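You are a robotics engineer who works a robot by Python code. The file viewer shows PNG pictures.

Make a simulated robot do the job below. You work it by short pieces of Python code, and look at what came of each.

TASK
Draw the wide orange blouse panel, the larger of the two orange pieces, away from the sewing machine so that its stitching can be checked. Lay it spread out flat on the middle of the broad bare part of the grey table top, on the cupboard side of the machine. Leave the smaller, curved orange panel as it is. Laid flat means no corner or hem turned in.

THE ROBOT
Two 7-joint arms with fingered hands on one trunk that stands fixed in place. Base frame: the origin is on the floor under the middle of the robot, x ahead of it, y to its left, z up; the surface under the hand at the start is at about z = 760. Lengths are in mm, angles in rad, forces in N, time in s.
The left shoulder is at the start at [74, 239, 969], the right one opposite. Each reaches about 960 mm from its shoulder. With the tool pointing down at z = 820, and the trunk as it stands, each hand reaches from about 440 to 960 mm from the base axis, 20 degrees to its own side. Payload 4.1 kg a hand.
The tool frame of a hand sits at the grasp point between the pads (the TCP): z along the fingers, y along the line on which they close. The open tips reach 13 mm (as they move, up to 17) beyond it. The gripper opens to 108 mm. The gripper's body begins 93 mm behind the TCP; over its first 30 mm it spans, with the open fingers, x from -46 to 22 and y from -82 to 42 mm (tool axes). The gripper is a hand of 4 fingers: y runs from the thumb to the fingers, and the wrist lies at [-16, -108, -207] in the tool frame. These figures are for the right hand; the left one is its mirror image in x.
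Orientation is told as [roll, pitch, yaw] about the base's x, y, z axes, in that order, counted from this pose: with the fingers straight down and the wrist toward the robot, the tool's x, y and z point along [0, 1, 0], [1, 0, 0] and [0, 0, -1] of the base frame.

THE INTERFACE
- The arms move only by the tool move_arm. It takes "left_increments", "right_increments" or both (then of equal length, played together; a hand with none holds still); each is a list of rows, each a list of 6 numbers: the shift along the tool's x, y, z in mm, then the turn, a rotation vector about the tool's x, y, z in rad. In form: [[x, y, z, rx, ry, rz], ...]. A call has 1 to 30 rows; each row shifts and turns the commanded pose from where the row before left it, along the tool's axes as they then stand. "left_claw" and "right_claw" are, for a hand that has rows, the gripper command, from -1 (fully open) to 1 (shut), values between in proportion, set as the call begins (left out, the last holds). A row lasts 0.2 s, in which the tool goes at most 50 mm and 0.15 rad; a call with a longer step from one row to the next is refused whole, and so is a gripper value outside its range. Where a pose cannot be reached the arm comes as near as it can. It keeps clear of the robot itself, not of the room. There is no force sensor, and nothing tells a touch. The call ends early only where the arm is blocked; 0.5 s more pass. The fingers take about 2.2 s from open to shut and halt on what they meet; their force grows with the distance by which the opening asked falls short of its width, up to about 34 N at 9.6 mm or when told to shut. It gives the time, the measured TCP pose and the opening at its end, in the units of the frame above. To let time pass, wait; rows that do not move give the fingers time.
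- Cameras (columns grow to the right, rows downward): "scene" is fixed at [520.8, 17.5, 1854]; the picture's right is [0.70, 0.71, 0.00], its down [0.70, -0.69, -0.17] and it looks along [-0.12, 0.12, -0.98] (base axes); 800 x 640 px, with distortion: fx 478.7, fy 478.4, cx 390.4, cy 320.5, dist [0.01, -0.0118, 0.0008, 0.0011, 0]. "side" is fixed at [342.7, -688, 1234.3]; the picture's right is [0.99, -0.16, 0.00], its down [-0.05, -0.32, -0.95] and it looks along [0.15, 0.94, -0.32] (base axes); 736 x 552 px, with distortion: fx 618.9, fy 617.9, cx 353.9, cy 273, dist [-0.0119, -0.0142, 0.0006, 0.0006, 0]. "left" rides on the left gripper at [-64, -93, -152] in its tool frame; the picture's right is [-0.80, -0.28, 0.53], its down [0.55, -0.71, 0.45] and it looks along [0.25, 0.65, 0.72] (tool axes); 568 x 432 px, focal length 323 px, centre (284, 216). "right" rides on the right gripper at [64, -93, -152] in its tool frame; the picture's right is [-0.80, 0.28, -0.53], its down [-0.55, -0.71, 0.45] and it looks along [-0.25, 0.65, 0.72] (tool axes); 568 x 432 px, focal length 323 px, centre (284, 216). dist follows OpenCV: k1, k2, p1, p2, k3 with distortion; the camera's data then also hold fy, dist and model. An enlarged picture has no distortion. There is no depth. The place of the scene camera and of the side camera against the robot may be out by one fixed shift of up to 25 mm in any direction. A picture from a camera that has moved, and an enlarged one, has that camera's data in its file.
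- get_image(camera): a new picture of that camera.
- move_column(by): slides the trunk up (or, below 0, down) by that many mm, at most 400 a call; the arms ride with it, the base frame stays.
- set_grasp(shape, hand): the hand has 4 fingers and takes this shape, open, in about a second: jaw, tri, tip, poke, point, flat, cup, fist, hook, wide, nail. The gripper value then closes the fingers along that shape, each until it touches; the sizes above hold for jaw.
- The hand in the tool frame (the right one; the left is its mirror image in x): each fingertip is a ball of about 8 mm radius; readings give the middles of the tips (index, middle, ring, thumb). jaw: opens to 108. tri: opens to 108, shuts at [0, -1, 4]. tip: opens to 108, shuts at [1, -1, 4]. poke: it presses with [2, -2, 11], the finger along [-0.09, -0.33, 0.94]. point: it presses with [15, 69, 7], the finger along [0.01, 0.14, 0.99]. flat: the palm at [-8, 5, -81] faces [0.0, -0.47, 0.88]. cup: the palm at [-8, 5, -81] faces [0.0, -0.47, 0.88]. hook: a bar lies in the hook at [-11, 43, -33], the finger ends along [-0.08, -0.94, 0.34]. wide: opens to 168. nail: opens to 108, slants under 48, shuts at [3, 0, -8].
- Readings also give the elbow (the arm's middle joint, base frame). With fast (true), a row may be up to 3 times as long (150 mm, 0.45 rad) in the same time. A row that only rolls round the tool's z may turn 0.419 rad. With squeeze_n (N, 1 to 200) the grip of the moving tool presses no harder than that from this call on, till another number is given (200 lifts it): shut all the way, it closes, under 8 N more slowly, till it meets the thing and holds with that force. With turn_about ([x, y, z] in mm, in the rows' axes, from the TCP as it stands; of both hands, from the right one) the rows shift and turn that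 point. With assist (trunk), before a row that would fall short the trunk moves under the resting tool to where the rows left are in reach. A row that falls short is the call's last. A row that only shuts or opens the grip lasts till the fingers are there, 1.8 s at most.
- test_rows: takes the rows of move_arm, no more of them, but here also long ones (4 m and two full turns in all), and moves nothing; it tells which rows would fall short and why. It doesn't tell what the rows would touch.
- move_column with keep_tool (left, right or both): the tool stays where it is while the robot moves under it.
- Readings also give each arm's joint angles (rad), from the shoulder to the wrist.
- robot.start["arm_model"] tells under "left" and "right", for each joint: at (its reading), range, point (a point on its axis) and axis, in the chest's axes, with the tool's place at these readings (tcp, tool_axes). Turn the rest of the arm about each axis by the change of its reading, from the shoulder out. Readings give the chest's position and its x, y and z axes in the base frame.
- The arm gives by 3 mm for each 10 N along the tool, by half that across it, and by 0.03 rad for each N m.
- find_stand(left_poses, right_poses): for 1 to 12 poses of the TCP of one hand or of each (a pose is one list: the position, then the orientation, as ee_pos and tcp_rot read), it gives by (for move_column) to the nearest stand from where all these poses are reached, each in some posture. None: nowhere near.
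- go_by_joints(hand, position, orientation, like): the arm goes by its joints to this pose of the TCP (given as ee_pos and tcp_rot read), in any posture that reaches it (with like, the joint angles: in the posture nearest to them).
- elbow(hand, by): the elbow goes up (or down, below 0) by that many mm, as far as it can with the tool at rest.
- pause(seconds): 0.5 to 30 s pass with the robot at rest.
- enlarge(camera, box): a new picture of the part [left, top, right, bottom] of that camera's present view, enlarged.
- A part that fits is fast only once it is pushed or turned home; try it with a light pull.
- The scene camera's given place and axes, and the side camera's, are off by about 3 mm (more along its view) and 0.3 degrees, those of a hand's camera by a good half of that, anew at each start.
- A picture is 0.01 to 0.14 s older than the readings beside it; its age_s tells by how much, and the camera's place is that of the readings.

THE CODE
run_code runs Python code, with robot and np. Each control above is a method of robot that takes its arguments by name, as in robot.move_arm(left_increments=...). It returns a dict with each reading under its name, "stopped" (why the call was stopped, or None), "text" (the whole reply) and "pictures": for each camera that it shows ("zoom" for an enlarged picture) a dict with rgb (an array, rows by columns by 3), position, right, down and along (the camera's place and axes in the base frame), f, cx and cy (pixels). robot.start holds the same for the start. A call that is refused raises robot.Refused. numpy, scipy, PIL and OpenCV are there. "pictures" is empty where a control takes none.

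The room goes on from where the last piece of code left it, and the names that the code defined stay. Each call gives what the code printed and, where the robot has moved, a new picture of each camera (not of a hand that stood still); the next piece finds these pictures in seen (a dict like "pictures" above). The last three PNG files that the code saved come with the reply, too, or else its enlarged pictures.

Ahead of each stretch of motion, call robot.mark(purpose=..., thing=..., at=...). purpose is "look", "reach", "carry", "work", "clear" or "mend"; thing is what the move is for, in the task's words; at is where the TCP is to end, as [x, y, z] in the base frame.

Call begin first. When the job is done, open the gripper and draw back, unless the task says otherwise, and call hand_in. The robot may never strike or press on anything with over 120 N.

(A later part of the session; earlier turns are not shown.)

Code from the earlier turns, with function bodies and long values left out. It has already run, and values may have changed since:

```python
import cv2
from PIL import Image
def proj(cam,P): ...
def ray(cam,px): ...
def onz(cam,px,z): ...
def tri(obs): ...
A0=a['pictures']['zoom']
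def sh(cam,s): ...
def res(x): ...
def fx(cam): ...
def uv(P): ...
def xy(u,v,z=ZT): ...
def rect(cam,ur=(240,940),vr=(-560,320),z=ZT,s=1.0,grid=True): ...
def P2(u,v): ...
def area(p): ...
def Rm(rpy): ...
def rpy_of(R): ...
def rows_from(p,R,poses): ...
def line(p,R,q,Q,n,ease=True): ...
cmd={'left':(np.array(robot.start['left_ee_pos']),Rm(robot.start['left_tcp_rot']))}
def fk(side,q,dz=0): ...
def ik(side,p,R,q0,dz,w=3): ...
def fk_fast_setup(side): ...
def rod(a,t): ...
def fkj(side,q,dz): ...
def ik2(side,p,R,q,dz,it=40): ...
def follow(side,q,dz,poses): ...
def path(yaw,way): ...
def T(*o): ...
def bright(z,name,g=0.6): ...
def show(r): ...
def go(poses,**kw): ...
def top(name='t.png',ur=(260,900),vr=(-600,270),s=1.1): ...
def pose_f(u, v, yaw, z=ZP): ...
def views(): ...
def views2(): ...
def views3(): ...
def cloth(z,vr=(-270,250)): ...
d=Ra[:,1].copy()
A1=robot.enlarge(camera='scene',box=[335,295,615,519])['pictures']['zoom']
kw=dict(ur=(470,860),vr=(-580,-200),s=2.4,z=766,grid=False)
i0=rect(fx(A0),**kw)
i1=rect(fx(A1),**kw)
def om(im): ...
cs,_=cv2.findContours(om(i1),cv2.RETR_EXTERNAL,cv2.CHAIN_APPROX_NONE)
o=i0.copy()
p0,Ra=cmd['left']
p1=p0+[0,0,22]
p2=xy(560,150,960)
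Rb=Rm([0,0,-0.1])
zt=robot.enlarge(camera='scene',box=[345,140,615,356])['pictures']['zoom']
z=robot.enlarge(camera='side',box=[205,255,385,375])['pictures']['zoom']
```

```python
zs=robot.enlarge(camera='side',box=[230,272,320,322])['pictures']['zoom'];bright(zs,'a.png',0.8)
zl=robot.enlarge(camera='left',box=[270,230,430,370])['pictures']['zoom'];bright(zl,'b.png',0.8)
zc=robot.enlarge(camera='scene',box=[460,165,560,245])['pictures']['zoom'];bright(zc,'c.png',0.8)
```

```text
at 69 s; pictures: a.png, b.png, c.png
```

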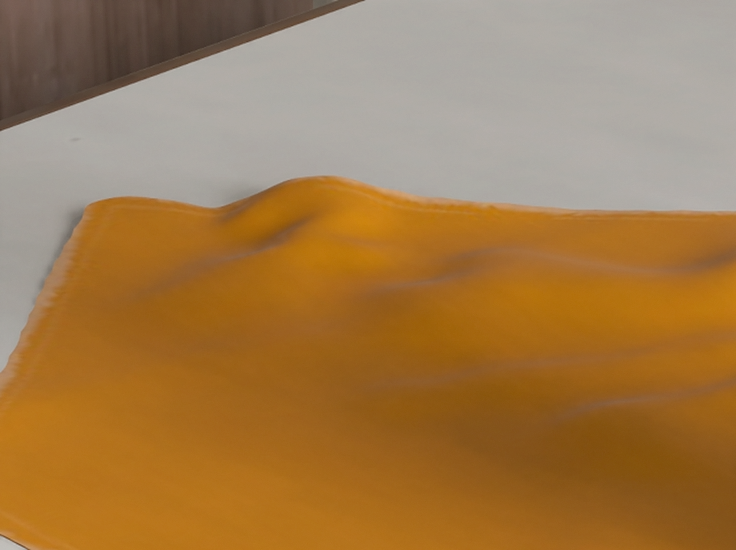

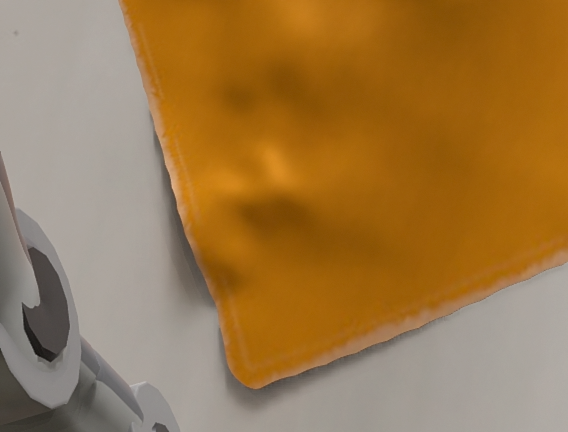

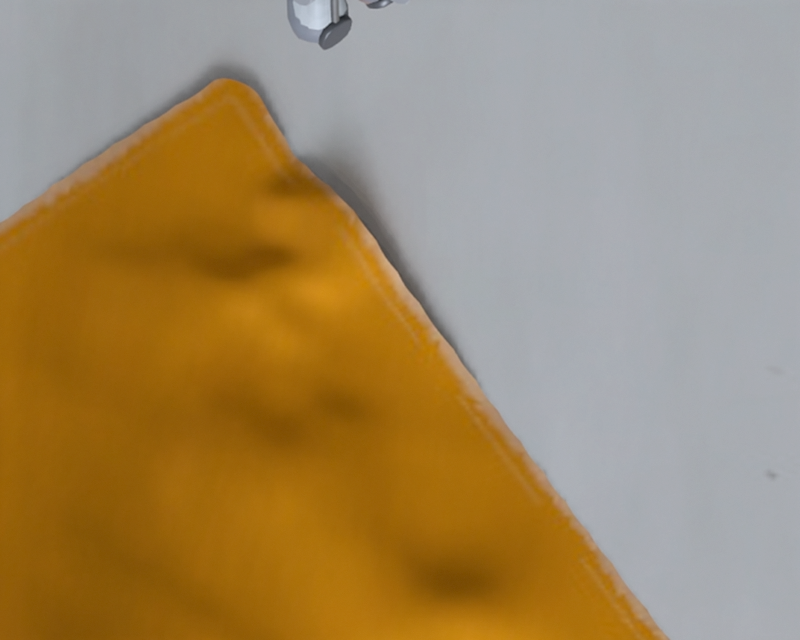

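```python
def hem_h(px_side,poly):
    # intersect side ray with the curve seen in the overhead zoom
    poly=np.array(poly,float);t=np.linspace(0,len(poly)-1,300);pp=np.c_[np.interp(t,range(len(poly)),poly[:,0]),np.interp(t,range(len(poly)),poly[:,1])]
    best=None
    for q in pp:
        P,e=tri([(fx(zs),px_side),(fx(zc),q)]);s=np.abs(np.array(e)).sum()
        if best is None or s<best[0]:best=(s,P)
    return best[1]
poly=[(225,79),(258,95),(295,157),(355,213),(420,305),(485,393),(668,640)]
for px in [(110,198),(220,207),(280,185),(322,176),(400,193),(500,206),(700,212)]:
    P=hem_h(px,poly);print(px,uv(P).round(),P[2].round(1))
```

```text
(110, 198) [619. 174.] 765.8
(220, 207) [636. 151.] 763.3
(280, 185) [644. 137.] 769.8
(322, 176) [650. 128.] 772.5
(400, 193) [663. 112.] 767.4
(500, 206) [678.  92.] 763.7
(700, 212) [707.  48.] 762.7
at 69 s; pictures: none, as the robot has not moved
```

Request:
hand_in()

```text
Handed in.
```

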